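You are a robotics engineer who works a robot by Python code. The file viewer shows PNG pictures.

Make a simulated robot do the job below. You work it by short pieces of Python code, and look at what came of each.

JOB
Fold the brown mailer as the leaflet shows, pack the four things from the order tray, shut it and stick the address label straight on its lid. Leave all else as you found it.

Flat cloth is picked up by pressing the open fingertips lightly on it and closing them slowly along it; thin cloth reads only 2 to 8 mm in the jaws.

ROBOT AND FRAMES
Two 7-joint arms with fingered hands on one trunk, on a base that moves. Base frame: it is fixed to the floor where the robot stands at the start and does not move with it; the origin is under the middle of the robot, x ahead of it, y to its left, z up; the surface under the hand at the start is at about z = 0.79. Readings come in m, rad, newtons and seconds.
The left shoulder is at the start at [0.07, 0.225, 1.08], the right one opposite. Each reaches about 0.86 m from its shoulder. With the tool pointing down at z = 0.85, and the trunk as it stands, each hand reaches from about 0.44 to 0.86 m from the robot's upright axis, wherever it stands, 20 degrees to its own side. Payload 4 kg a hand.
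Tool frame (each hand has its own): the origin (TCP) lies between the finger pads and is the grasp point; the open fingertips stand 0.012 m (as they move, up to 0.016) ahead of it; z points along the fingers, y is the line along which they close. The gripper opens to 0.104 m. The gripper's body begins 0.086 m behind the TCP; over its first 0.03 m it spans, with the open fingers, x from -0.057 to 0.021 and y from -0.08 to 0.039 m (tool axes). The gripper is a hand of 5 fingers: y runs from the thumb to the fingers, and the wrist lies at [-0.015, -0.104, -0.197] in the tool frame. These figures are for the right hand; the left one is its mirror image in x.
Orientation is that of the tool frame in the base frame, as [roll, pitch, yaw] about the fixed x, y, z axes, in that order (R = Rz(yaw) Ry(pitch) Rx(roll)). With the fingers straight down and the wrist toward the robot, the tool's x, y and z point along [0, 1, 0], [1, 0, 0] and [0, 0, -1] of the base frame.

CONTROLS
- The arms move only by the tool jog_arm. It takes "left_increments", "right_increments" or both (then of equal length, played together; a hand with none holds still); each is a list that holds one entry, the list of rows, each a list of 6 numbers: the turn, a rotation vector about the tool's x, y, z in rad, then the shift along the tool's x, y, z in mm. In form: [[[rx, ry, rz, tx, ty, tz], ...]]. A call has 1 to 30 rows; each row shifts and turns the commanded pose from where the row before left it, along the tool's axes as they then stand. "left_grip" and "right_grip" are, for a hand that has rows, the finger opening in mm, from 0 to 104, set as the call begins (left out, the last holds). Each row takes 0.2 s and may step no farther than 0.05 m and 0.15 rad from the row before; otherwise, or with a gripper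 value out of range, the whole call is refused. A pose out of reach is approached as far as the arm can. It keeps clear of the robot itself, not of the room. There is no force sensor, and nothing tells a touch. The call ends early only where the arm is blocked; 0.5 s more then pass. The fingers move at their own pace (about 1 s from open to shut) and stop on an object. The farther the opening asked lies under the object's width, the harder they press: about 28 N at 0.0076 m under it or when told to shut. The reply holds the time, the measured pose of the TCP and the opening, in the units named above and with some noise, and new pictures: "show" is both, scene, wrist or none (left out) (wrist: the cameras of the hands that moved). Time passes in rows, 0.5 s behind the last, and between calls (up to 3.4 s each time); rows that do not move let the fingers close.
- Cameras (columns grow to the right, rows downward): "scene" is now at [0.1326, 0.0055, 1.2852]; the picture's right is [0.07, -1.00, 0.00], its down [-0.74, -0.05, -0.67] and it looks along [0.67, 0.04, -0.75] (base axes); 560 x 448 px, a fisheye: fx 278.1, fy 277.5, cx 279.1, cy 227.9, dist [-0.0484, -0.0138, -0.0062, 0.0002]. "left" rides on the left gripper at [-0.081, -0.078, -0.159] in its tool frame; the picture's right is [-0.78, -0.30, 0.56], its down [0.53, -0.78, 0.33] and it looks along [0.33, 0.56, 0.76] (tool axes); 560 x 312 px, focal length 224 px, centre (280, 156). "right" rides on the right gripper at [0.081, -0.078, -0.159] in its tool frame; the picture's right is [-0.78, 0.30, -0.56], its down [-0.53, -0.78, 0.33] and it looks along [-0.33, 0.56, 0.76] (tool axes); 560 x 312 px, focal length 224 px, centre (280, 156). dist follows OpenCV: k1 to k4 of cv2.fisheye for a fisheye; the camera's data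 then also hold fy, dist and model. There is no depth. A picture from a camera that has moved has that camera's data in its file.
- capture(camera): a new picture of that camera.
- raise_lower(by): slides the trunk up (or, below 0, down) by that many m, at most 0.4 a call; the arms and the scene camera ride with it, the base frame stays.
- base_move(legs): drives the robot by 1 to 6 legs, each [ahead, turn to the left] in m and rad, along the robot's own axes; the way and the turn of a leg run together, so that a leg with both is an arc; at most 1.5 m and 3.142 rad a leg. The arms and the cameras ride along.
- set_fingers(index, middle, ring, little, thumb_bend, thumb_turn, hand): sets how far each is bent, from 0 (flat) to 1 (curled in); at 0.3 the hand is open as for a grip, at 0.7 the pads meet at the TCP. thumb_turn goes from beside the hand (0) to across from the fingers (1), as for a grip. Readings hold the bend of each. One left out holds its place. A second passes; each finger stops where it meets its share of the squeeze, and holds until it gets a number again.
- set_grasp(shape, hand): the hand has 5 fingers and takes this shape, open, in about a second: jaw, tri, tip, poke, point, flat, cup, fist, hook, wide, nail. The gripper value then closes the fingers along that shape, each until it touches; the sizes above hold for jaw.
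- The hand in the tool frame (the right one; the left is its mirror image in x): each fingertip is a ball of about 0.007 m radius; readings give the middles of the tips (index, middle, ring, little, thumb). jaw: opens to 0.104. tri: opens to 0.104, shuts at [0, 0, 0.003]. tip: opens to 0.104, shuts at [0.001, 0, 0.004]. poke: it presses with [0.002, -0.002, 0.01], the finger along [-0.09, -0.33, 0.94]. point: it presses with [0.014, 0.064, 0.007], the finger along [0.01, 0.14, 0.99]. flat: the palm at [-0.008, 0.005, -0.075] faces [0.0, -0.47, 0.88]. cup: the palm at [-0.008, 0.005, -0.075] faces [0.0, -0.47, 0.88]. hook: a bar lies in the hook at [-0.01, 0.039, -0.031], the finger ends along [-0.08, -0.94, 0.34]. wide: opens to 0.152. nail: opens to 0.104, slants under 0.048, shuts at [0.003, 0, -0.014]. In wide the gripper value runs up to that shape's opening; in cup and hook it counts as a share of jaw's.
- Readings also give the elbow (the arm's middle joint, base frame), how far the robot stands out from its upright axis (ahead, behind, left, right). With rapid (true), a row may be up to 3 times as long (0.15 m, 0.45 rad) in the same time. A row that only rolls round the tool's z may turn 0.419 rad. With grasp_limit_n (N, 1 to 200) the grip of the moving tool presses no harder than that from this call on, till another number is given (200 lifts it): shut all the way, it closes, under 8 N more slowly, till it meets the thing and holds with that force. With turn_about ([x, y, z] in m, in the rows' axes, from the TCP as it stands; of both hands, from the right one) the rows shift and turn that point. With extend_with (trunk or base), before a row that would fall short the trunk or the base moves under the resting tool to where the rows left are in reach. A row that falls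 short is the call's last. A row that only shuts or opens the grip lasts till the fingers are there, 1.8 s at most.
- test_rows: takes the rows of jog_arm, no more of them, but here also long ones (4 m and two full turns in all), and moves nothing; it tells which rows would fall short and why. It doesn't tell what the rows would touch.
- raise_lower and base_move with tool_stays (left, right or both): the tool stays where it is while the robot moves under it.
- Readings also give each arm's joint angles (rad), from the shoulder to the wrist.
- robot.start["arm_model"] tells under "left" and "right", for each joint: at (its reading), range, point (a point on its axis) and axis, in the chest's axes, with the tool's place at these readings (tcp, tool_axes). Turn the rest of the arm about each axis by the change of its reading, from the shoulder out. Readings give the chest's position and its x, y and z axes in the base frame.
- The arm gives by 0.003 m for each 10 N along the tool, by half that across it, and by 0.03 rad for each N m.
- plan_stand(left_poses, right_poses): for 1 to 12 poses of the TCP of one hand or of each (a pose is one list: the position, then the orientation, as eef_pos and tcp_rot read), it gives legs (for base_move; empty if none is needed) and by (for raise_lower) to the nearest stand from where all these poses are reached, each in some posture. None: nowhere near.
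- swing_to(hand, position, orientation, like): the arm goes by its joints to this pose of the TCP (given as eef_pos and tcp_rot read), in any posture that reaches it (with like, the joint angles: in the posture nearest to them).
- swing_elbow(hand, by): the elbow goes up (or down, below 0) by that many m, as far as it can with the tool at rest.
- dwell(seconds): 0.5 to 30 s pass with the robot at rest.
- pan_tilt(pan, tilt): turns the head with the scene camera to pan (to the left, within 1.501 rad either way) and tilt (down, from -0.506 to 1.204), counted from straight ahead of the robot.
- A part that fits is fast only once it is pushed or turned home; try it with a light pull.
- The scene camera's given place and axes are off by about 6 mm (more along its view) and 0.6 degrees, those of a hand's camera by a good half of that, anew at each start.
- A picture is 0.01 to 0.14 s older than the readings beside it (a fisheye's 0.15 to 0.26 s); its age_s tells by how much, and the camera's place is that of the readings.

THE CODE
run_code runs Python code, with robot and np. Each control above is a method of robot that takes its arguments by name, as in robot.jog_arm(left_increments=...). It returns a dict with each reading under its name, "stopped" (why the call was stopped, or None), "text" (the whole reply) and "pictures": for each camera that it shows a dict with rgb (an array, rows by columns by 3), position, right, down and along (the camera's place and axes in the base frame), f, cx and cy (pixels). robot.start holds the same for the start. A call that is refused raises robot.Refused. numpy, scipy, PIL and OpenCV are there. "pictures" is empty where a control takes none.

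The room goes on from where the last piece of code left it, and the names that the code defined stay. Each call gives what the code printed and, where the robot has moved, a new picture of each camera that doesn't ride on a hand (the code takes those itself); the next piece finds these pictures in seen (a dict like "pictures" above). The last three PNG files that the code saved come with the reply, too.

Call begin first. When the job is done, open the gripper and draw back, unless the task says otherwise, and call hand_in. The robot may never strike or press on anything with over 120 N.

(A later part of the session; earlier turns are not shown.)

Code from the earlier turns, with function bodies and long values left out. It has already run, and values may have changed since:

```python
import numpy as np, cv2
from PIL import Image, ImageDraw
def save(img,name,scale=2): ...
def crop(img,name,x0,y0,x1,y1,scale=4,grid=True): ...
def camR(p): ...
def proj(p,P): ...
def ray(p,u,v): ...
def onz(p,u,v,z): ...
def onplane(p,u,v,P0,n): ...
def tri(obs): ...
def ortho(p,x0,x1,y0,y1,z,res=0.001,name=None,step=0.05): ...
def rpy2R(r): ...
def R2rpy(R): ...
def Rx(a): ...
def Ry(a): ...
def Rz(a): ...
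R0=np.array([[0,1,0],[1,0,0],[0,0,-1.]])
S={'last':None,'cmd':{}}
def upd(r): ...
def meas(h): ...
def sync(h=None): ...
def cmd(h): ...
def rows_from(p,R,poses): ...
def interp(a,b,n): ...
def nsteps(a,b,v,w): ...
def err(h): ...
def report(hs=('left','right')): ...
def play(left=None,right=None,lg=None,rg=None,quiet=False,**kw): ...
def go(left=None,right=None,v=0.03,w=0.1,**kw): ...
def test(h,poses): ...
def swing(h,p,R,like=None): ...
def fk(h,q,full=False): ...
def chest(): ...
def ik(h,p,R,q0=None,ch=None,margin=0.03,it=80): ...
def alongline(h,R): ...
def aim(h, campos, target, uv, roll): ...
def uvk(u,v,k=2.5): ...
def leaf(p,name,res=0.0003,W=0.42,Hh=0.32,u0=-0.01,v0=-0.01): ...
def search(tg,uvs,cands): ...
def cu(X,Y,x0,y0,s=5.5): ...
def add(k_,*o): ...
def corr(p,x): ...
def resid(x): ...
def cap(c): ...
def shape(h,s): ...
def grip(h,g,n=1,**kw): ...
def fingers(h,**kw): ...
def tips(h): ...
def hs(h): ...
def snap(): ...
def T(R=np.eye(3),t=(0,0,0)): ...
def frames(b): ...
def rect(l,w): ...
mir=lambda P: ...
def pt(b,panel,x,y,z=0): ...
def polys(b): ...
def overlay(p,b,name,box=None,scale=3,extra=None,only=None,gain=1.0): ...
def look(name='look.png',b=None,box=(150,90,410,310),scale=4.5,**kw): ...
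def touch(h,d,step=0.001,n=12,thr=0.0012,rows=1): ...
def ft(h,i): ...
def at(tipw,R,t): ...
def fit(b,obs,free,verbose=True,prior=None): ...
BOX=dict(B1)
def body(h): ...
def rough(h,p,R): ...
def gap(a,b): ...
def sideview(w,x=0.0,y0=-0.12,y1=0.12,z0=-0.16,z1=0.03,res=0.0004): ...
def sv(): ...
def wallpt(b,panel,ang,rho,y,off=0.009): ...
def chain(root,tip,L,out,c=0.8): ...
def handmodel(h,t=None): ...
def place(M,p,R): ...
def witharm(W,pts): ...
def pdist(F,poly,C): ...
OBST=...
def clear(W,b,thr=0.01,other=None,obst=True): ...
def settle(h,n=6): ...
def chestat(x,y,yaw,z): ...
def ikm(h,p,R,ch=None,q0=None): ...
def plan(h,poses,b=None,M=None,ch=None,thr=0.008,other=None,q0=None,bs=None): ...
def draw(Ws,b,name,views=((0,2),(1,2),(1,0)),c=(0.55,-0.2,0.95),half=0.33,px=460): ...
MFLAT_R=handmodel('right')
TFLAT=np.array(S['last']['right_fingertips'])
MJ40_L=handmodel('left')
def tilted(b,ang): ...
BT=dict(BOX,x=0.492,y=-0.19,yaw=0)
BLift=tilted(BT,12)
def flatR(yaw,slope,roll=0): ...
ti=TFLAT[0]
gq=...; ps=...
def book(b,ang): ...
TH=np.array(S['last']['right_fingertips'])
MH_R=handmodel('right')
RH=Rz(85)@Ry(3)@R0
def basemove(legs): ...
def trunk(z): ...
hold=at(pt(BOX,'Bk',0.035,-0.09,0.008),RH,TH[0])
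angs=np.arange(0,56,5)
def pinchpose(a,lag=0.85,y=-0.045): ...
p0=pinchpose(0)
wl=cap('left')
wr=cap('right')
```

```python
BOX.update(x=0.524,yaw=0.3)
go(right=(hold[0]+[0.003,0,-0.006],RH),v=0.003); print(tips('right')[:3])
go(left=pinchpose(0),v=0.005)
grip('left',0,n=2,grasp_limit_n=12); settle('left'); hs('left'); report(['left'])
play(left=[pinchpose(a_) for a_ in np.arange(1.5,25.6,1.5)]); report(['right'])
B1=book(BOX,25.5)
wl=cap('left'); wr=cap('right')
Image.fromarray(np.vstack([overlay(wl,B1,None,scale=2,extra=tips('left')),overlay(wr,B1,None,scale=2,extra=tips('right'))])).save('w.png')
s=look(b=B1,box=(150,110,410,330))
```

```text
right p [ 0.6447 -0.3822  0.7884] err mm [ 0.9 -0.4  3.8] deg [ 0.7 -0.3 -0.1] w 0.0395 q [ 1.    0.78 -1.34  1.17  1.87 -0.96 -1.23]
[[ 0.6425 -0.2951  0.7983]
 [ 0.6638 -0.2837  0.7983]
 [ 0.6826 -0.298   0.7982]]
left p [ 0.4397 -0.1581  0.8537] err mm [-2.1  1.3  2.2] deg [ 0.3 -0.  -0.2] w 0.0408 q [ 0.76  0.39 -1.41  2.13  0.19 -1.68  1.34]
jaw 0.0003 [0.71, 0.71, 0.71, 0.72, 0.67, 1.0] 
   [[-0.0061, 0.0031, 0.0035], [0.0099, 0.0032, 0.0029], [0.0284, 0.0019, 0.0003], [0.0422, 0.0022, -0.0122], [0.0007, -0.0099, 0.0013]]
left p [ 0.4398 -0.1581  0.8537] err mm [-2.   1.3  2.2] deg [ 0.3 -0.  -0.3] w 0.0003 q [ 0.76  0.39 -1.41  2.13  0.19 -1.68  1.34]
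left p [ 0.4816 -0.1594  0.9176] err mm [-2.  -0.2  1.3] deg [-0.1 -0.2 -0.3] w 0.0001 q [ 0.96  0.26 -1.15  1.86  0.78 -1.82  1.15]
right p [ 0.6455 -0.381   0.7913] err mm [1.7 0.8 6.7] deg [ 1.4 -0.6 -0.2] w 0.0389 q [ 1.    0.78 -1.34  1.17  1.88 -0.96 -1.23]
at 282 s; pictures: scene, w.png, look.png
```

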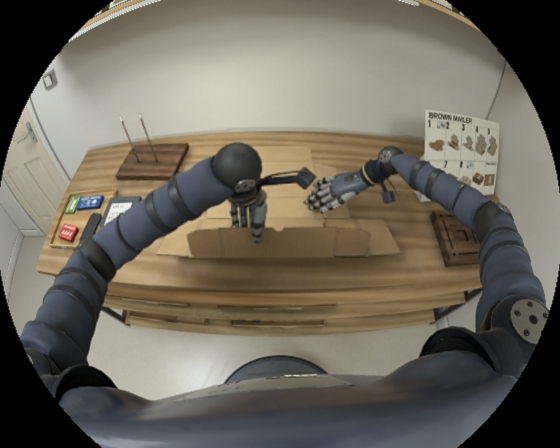

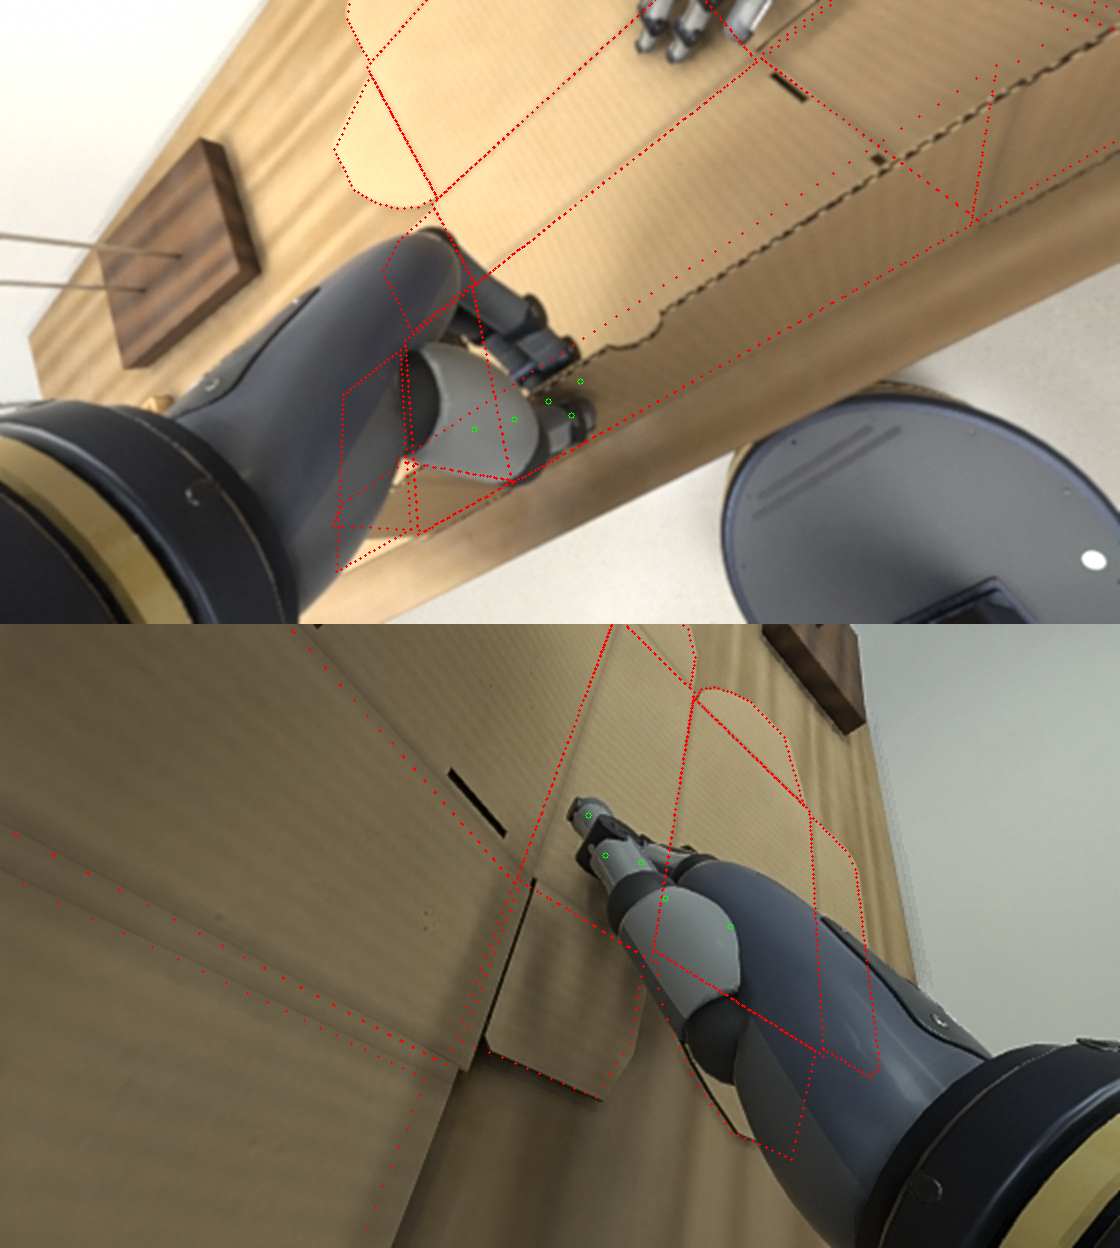

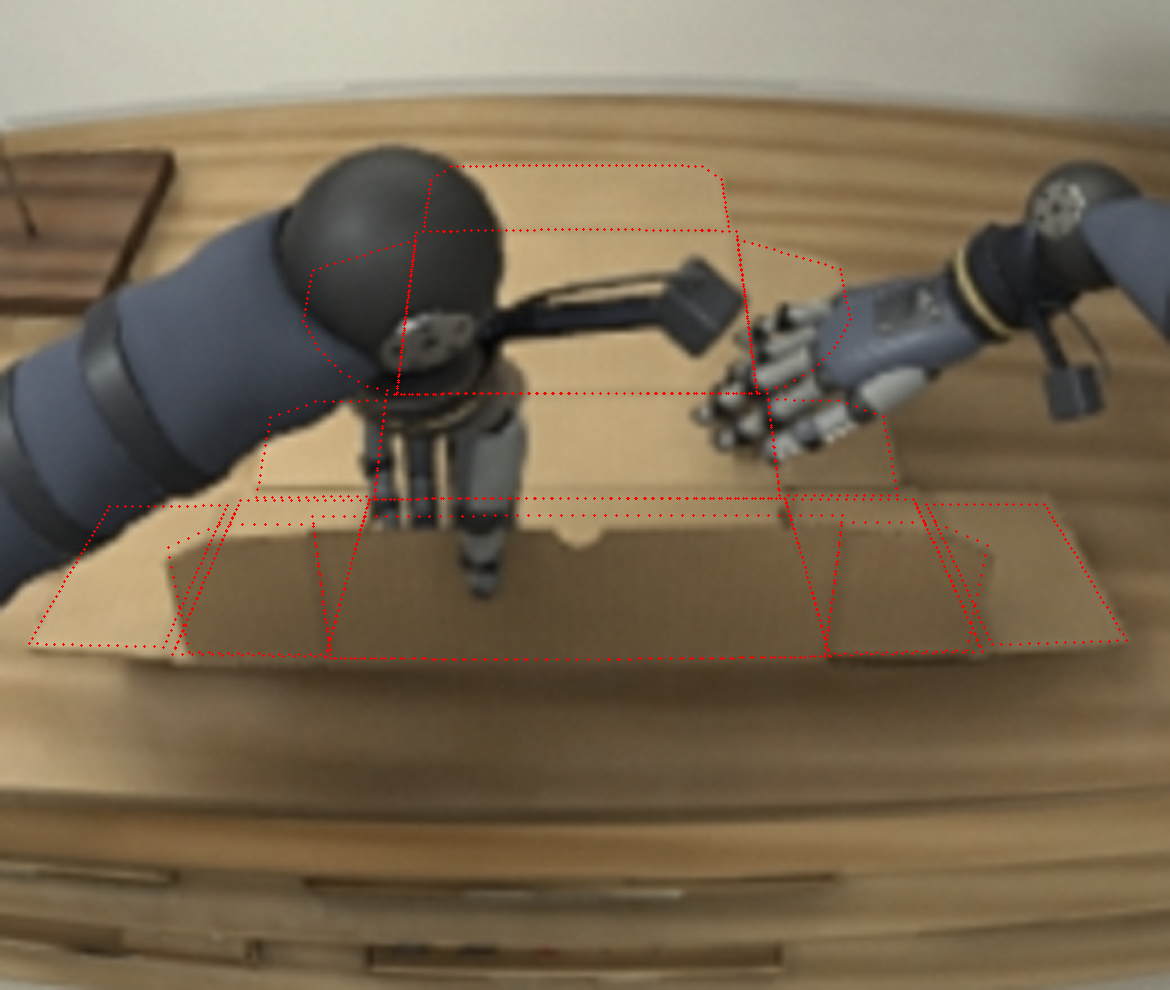

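```python
p,R=cmd('right'); go(right=(p+[0,0,-0.002],R),v=0.002)
def pp2(a):
    p,R=pinchpose(a); return (p+Ry(a)@np.array([0.005*min(1,(a-25)/8) if a>25 else 0.005*0,0,0]),R)
play(left=[pp2(a_) for a_ in np.arange(27,58.1,1.55)]); report(['right'])
B1=book(BOX,58)
wl=cap('left'); wr=cap('right')
Image.fromarray(np.vstack([overlay(wl,B1,None,scale=2,extra=tips('left')),overlay(wr,B1,None,scale=2,extra=tips('right'))])).save('w.png')
s=look(b=B1,box=(150,110,410,330))
```

```text
right p [ 0.645  -0.3829  0.7896] err mm [ 1.2 -1.1  7. ] deg [ 1.3 -0.3 -0.2] w 0.0393 q [ 1.    0.78 -1.33  1.16  1.88 -0.96 -1.24]
left p [ 0.5706 -0.1589  0.9611] err mm [-1.8 -0.1  3. ] deg [-0.5  0.5 -0.1] w 0.0001 q [ 1.36 -0.   -1.32  0.9   1.4  -1.8   0.74]
right p [ 0.6463 -0.3841  0.7878] err mm [ 2.5 -2.3  5.2] deg [ 1.2 -0.6 -0.6] w 0.0389 q [ 1.    0.79 -1.34  1.18  1.87 -0.96 -1.23]
at 287 s; pictures: scene, w.png, look.png
```

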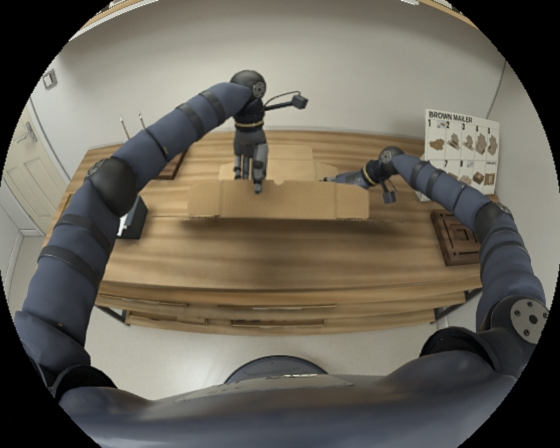

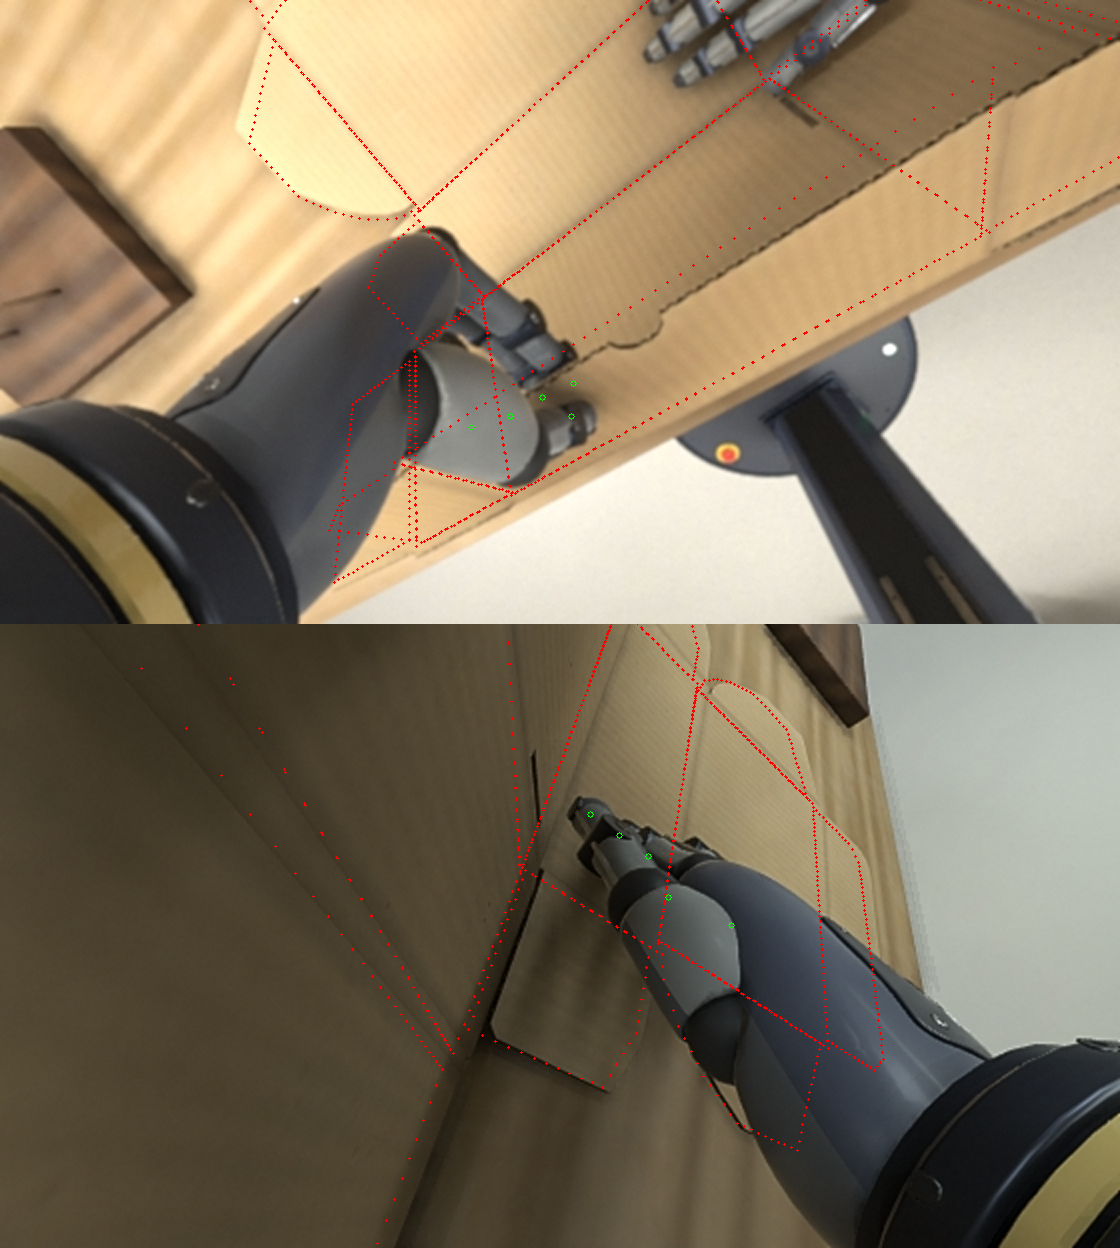

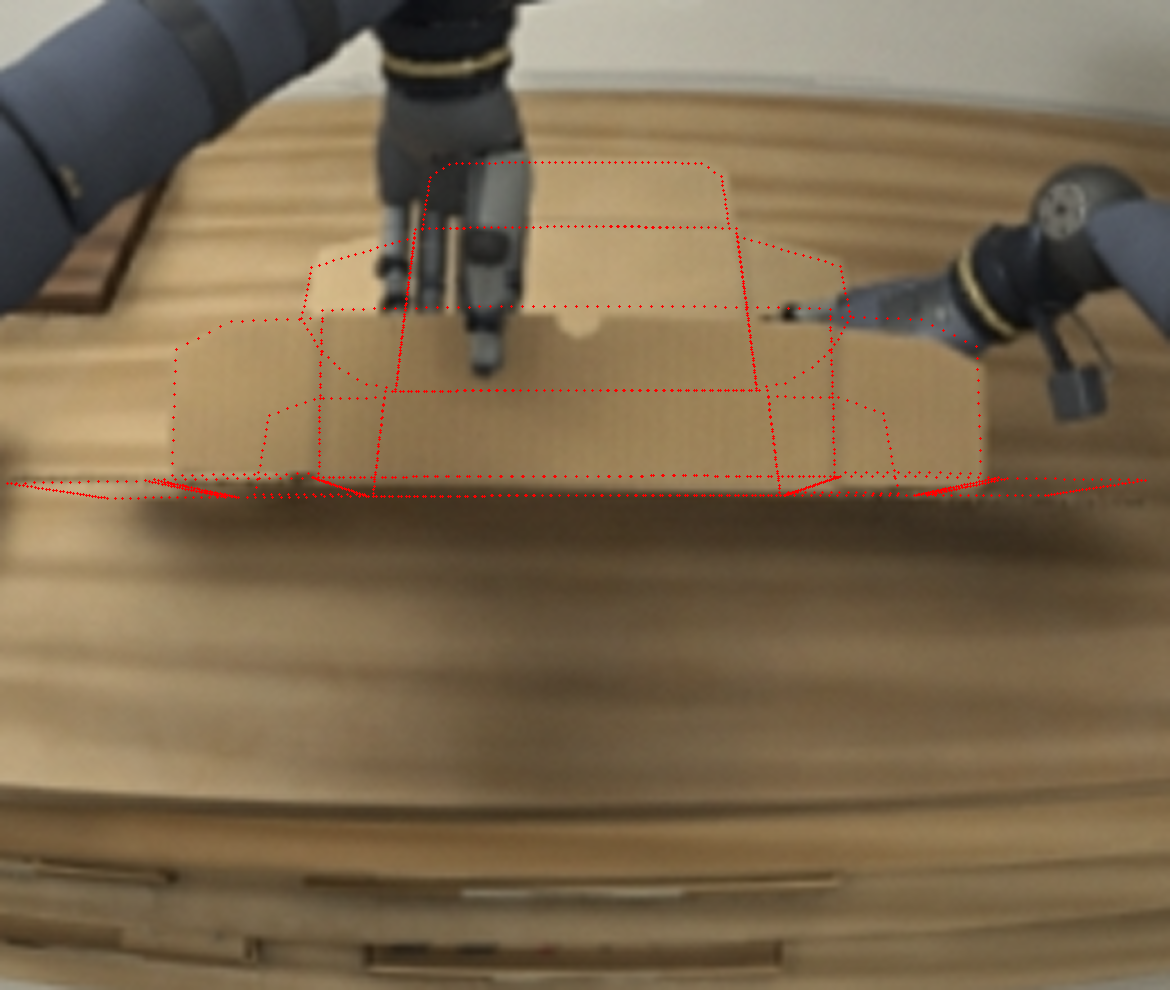

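```python
play(left=[pp2(a_) for a_ in np.arange(56,35,-2.0)]); report(['right'])
p,R=cmd('right'); go(right=(p+[0,0,0.02],R),v=0.005); go(right=(p+[0,-0.15,0.06],R),v=0.02)
go(right=([0.58,-0.56,0.92],R),v=0.03)
play(left=[(pinchpose(a_)[0]+Ry(a_)@np.array([0.004,0,0]),pinchpose(a_)[1]) for a_ in np.arange(34,-1,-2.0)])
B1=dict(BOX,Bk=30,x=0.527)
wl=cap('left'); wr=cap('right')
Image.fromarray(np.vstack([overlay(wl,B1,None,scale=2,extra=tips('left')),overlay(wr,B1,None,scale=2,extra=tips('right'))])).save('w.png')
s=look(b=B1,box=(150,80,410,300))
```

```text
left p [ 0.5104 -0.1596  0.9376] err mm [-2.  -0.5  4.1] deg [-0.3  0.1 -0.4] w 0.0001 q [ 1.27  0.26 -1.38  1.61  1.19 -1.64  1.15]
right p [ 0.645  -0.3847  0.7883] err mm [ 1.2 -2.9  5.7] deg [ 0.8 -0.5 -0.4] w 0.0389 q [ 1.    0.79 -1.34  1.17  1.87 -0.96 -1.23]
right p [ 0.6438 -0.3832  0.8035] err mm [-0.  -1.4  0.9] deg [-0.3  0.  -0.1] w 0.0389 q [ 1.03  0.81 -1.34  1.22  1.84 -0.99 -1.18]
right p [ 0.6431 -0.5346  0.8438] err mm [-0.7 -2.8  1.2] deg [-0.1 -0.1 -0.1] w 0.0389 q [ 1.02  1.01 -1.23  1.09  1.99 -1.21 -1.48]
right p [ 0.5796 -0.5614  0.9219] err mm [-0.4 -1.4  1.9] deg [-0.2 -0.2 -0.1] w 0.0389 q [ 1.06  1.3  -1.22  1.46  2.04 -1.24 -1.35]
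left p [ 0.4452 -0.1594  0.8541] err mm [-0.6  0.   2.6] deg [ 0.2 -0.  -0.3] w 0.0001 q [ 1.09  0.39 -1.71  2.12  0.37 -1.58  1.63]
at 299 s; pictures: scene, w.png, look.png
```

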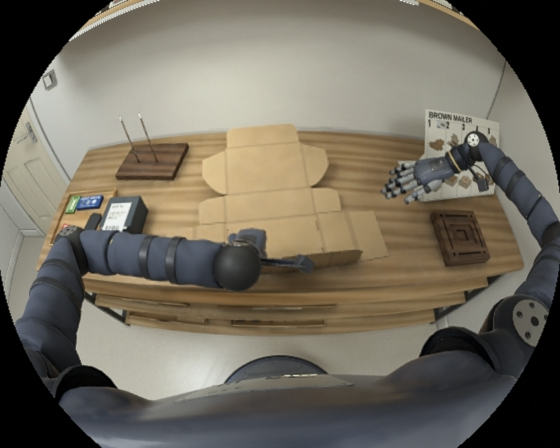

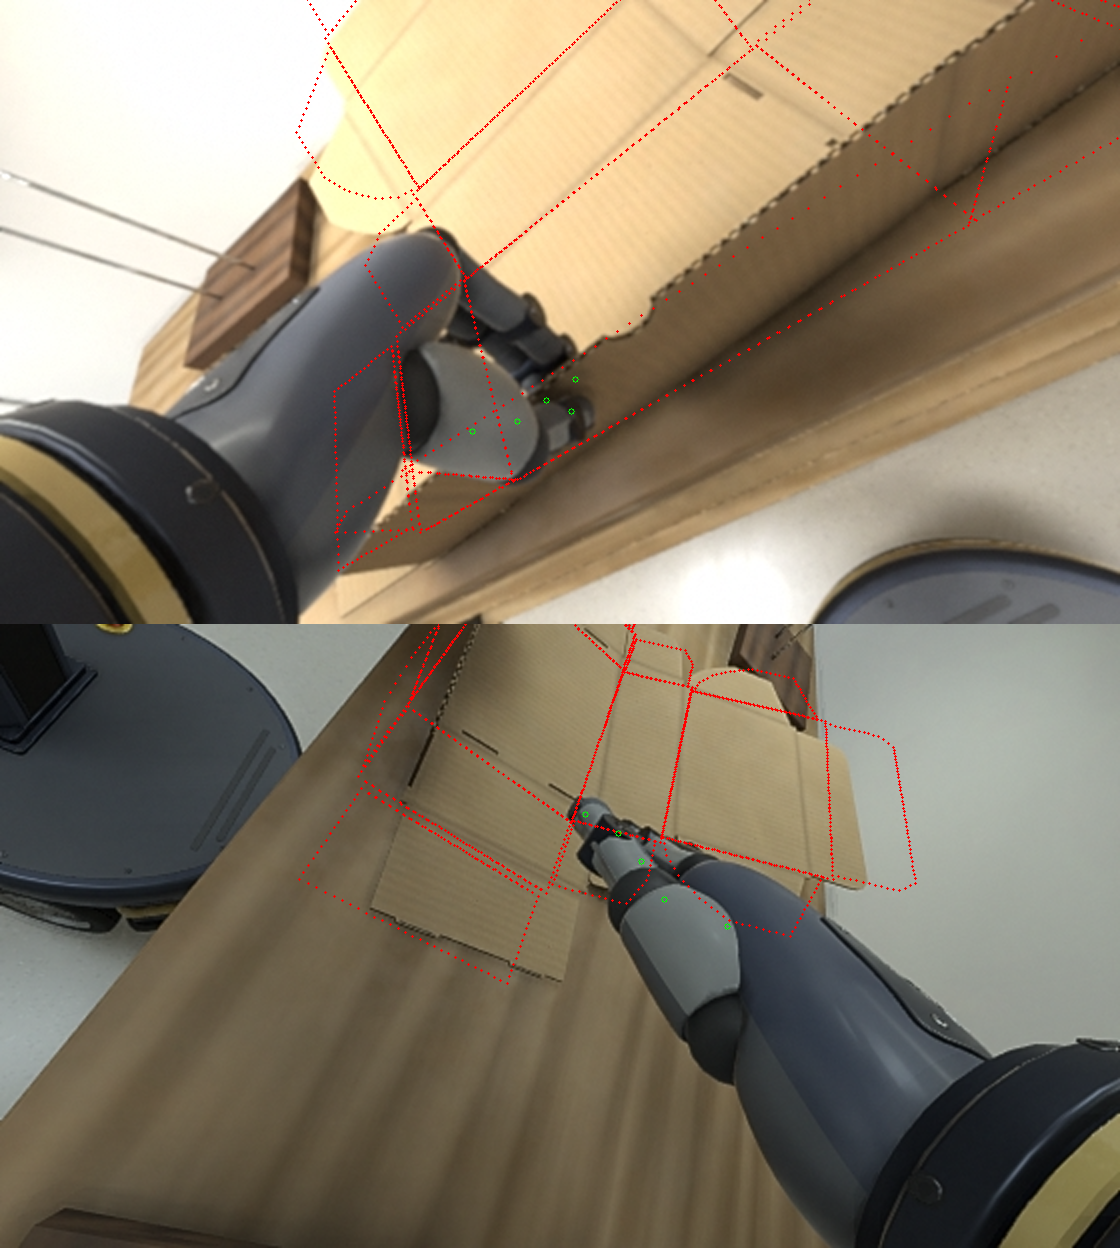

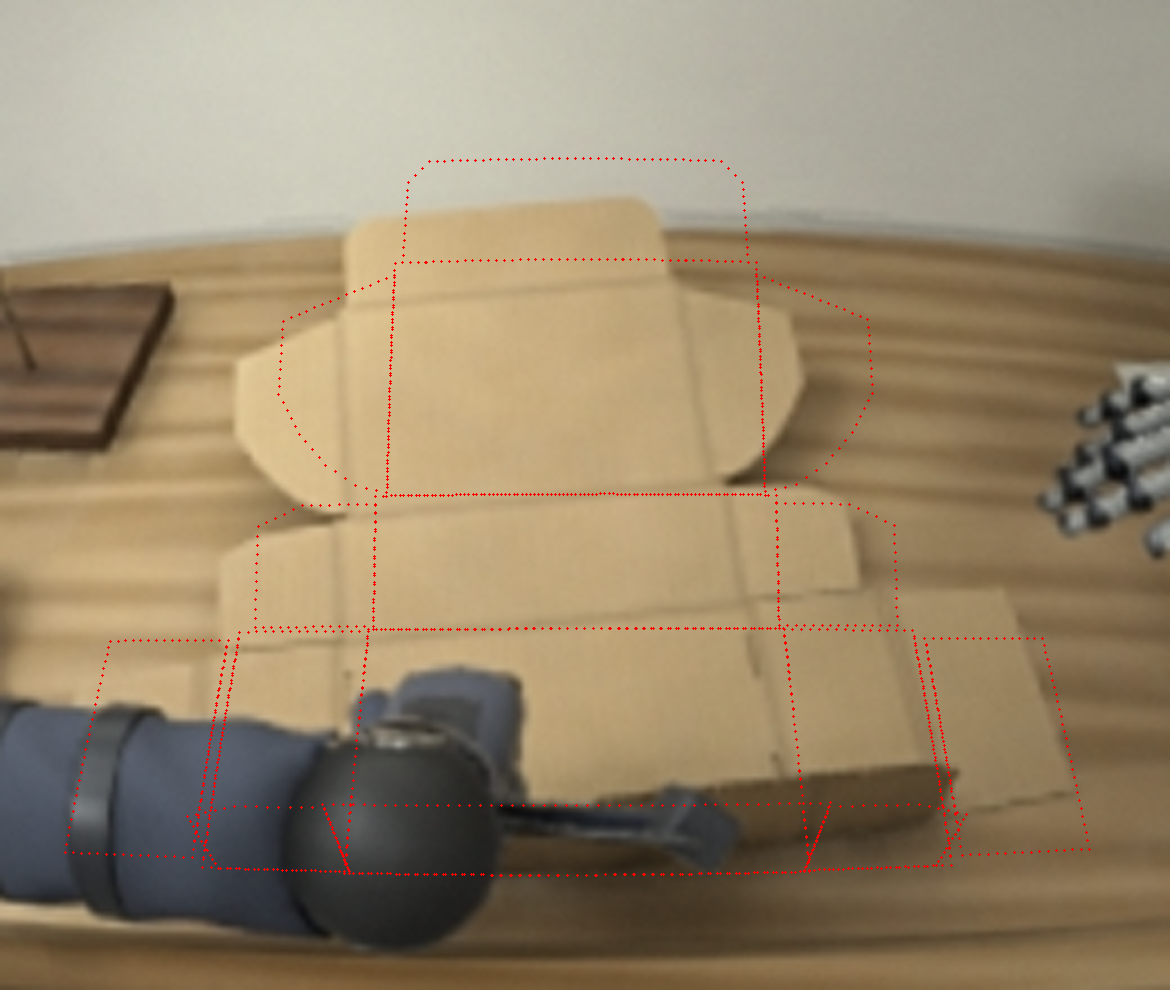

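```python
def sc(X,Y,box=(150,80),k=4.5): return cu(X,Y,box[0],box[1],k)
obs=[(s,'base',0.083,-0.126,*sc(747,605)),(s,'base',0.083,0.126,*sc(336,643)),(s,'lid',0,-0.118,*sc(722,483)),(s,'lid',0,0.118,*sc(340,512)),
(s,'lid',0.158,-0.116,*sc(668,278)),(s,'lid',0.158,0.116,*sc(343,308)),(s,'iR',0.081,0.075,*sc(1003,588)),(s,'iR',0.081,-0.075,*sc(1070,793)),
(wr,'iR',0.081,-0.075,*uvk(371,908-624,2)),(wr,'iR',0.081,0.075,*uvk(562,981-624,2)),(wr,'tuck',0.07,-0.108,*uvk(866,888-624,2)),(wr,'tuck',0.07,0.108,*uvk(845,755-624,2)),
(wl,'base',0.083,-0.126,*uvk(708,57,2)),(wl,'F',0.083,0.011,*uvk(652,300,2)),(wl,'F',0.083,-0.011,*uvk(603,337,2))]
B1=fit(dict(BOX,Bk=25,yaw=5),obs,['x','y','yaw','Bk','lid','F'])
```

```text
{'x': 0.5338, 'y': -0.1938, 'yaw': 6.993, 'Bk': 17.2585, 'lid': 2.0301, 'F': 85.8427} res [1.5 1.3 2.3 1.4 1.5 1.1 0.7 1.8 1.5 1.4 0.6 3.2 1.2 0.6 0.6]
at 299 s; pictures: none, as the robot has not moved
```

```python
p,R=cmd('left'); W1=frames(B1)['base']; BT=dict(B1,x=0.497,y=-0.195,yaw=0); W2=frames(BT)['base']; D=W2@np.linalg.inv(W1)
go(left=((D@np.r_[p,1])[:3],D[:3,:3]@R),v=0.003,w=0.015)
grip('left',45,n=3); settle('left')
p,R=cmd('left'); go(left=(p+[0,0,0.07],R),v=0.015)
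go(left=([0.50,0.02,0.96],Rz(-60)@R0),v=0.03)
grip('left',80,grasp_limit_n=200)
s=look(b=BT,box=(150,80,410,300))
```

```text
left p [ 0.4141 -0.1497  0.8535] err mm [0.2 0.5 2. ] deg [0.2 0.2 0.1] w 0.0001 q [ 1.08  0.46 -1.76  2.23  0.33 -1.54  1.58]
left p [ 0.4122 -0.1502  0.9249] err mm [-1.7 -0.   3.4] deg [0.2 0.3 0. ] w 0.0456 q [ 1.19  0.45 -1.63  2.34  0.52 -1.67  1.57]
left p [0.501  0.0194 0.9623] err mm [ 1.  -0.6  2.3] deg [-0.3  0.1 -0.2] w 0.0453 q [ 1.46  1.04 -1.62  1.95  1.69 -0.83 -0.37]
at 310 s; pictures: scene, look.png
```

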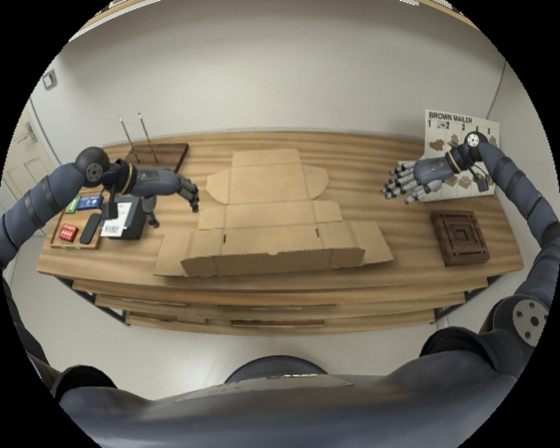

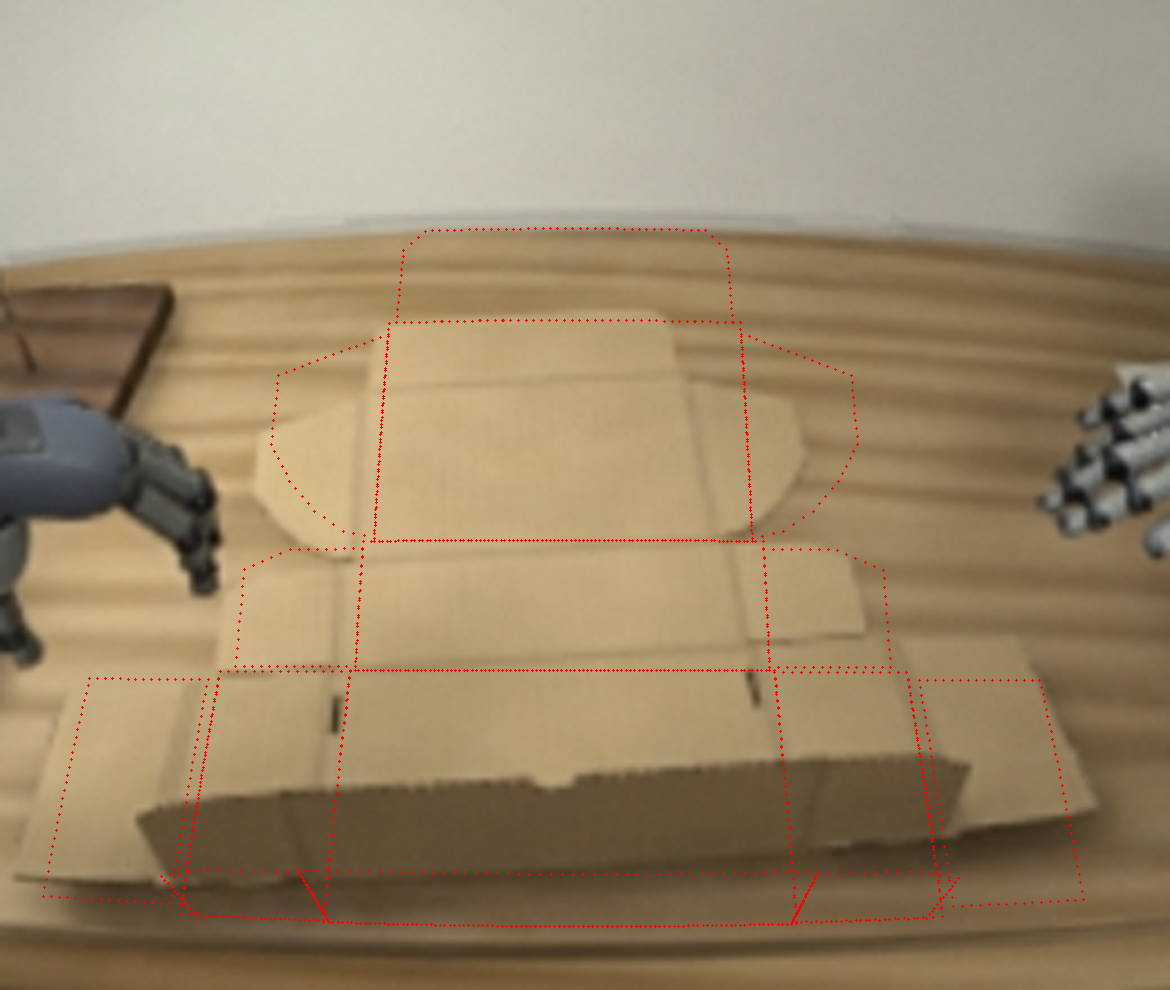

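```python
obs=[(s,'base',0.083,-0.126,*sc(745,641)),(s,'base',0.083,0.126,*sc(331,672)),(s,'lid',0,-0.118,*sc(720,540)),(s,'lid',0,0.118,*sc(352,558)),
(s,'lid',0.158,-0.116,*sc(678,373)),(s,'lid',0.158,0.116,*sc(368,390)),(s,'iR',0.081,0.075,*sc(1018,637)),(s,'iR',0.081,-0.075,*sc(1097,806)),(s,'iL',0.081,0.075,*sc(15,876)),
(s,'F',0.083,0.011,*sc(578,773)),(s,'F',0.083,-0.011,*sc(528,776)),(s,'eFR',0.076,-0.066,*sc(969,768)),(s,'eFL',0.076,0.066,*sc(137,818))]
B1=fit(book(dict(BT,Bk=0,lid=0,yaw=3),22),obs,['x','y','z','pitch','yaw','Bk','F'])
hb=pt(B1,'Bk',0,0); print(hb)
BOX=dict(B1,pitch=0,z=0.7915,Bk=18); d=hb-pt(BOX,'Bk',0,0); BOX['x']+=d[0]; BOX['y']+=d[1]; print(BOX)
settle('left'); MJ80_L=handmodel('left')
RL=Rz(-85+BOX['yaw'])@R0
c0=pt(BOX,'base',0.012,0.0)
plan('left',[(np.r_[c0[:2],z_],RL) for z_ in (0.93,0.85,0.80)],bs=[B1,B1,BOX],M=MJ80_L)
go(left=(np.r_[c0[:2],0.95],RL),v=0.03)
go(left=(np.r_[c0[:2]+[0.006,0],0.85],RL),v=0.02)
go(left=(np.r_[c0[:2],0.806],RL),v=0.004)
go(left=(np.r_[c0[:2],0.794],RL),v=0.003); print(tips('left'))
s=look(b=BOX,box=(150,80,410,300))
wl=cap('left'); wr=cap('right')
Image.fromarray(np.vstack([overlay(wl,BOX,None,scale=2,extra=tips('left')),overlay(wr,BOX,None,scale=2,extra=tips('right'))])).save('w.png')
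```

```text
{'x': 0.5084, 'y': -0.189, 'z': 0.8148, 'pitch': 15.595, 'yaw': 4.2364, 'Bk': 15.6281, 'F': 79.2537} res [1.  1.1 0.7 0.5 1.2 0.8 0.8 0.4 0.7 0.3 0.5 0.7 0.3]
[ 0.5871 -0.1831  0.7927]
{'x': np.float64(0.505345103500982), 'y': np.float64(-0.18920407329460667), 'z': 0.7915, 'yaw': 4.236363206224562, 'roll': 0, 'pitch': 0, 'F': 79.25369489128197, 'Bk': 18, 'lid': 0, 'tuck': 0, 'eFL': 0, 'eFR': 0, 'eBL': 0, 'eBR': 0, 'dL': 0, 'dR': 0, 'sL': 0, 'sR': 0, 'iL': 0, 'iR': 0}
0 [ 0.517 -0.188  0.93 ] ik 0.0 [ 1.41  0.44 -1.65  1.7   1.64 -0.83 -0.38] []
1 [ 0.517 -0.188  0.85 ] ik 0.0 [ 1.28  0.41 -1.71  1.59  1.57 -0.72 -0.46] []
2 [ 0.517 -0.188  0.8  ] ik 0.0 [ 1.19  0.37 -1.74  1.5   1.56 -0.66 -0.54] [(-4.1, 'indextip', 'base'), (-3.3, 'thumbtip', 'base'), (-2.8, 'middletip', 'base'), (-1.6, 'indextip', 'table'), (-0.8, 'thumbtip', 'table'), (-0.3, 'middletip', 'table'), (0.1, 'ringtip', 'base')]
left p [ 0.5182 -0.1889  0.9532] err mm [ 0.9 -0.6  3.2] deg [ 0.1  0.4 -0.2] w 0.0788 q [ 1.46  0.45 -1.65  1.71  1.68 -0.86 -0.37]
left p [ 0.5225 -0.1899  0.8527] err mm [-0.8 -1.6  2.7] deg [ 0.1  0.2 -0.2] w 0.0788 q [ 1.29  0.4  -1.72  1.58  1.6  -0.73 -0.48]
left p [ 0.5167 -0.1888  0.8072] err mm [-0.6 -0.5  1.2] deg [ 0.1  0.2 -0.2] w 0.0788 q [ 1.21  0.38 -1.73  1.52  1.56 -0.68 -0.53]
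left p [ 0.5166 -0.1909  0.8023] err mm [-0.7 -2.6  8.3] deg [-0.5 -0.2 -0.1] w 0.079 q [ 1.2   0.38 -1.75  1.5   1.58 -0.65 -0.55]
[[ 0.5176 -0.2385  0.7986]
 [ 0.5349 -0.2345  0.7992]
 [ 0.5518 -0.2337  0.8029]
 [ 0.5666 -0.2312  0.8183]
 [ 0.5106 -0.1429  0.799 ]]
at 318 s; pictures: scene, look.png, w.png
```

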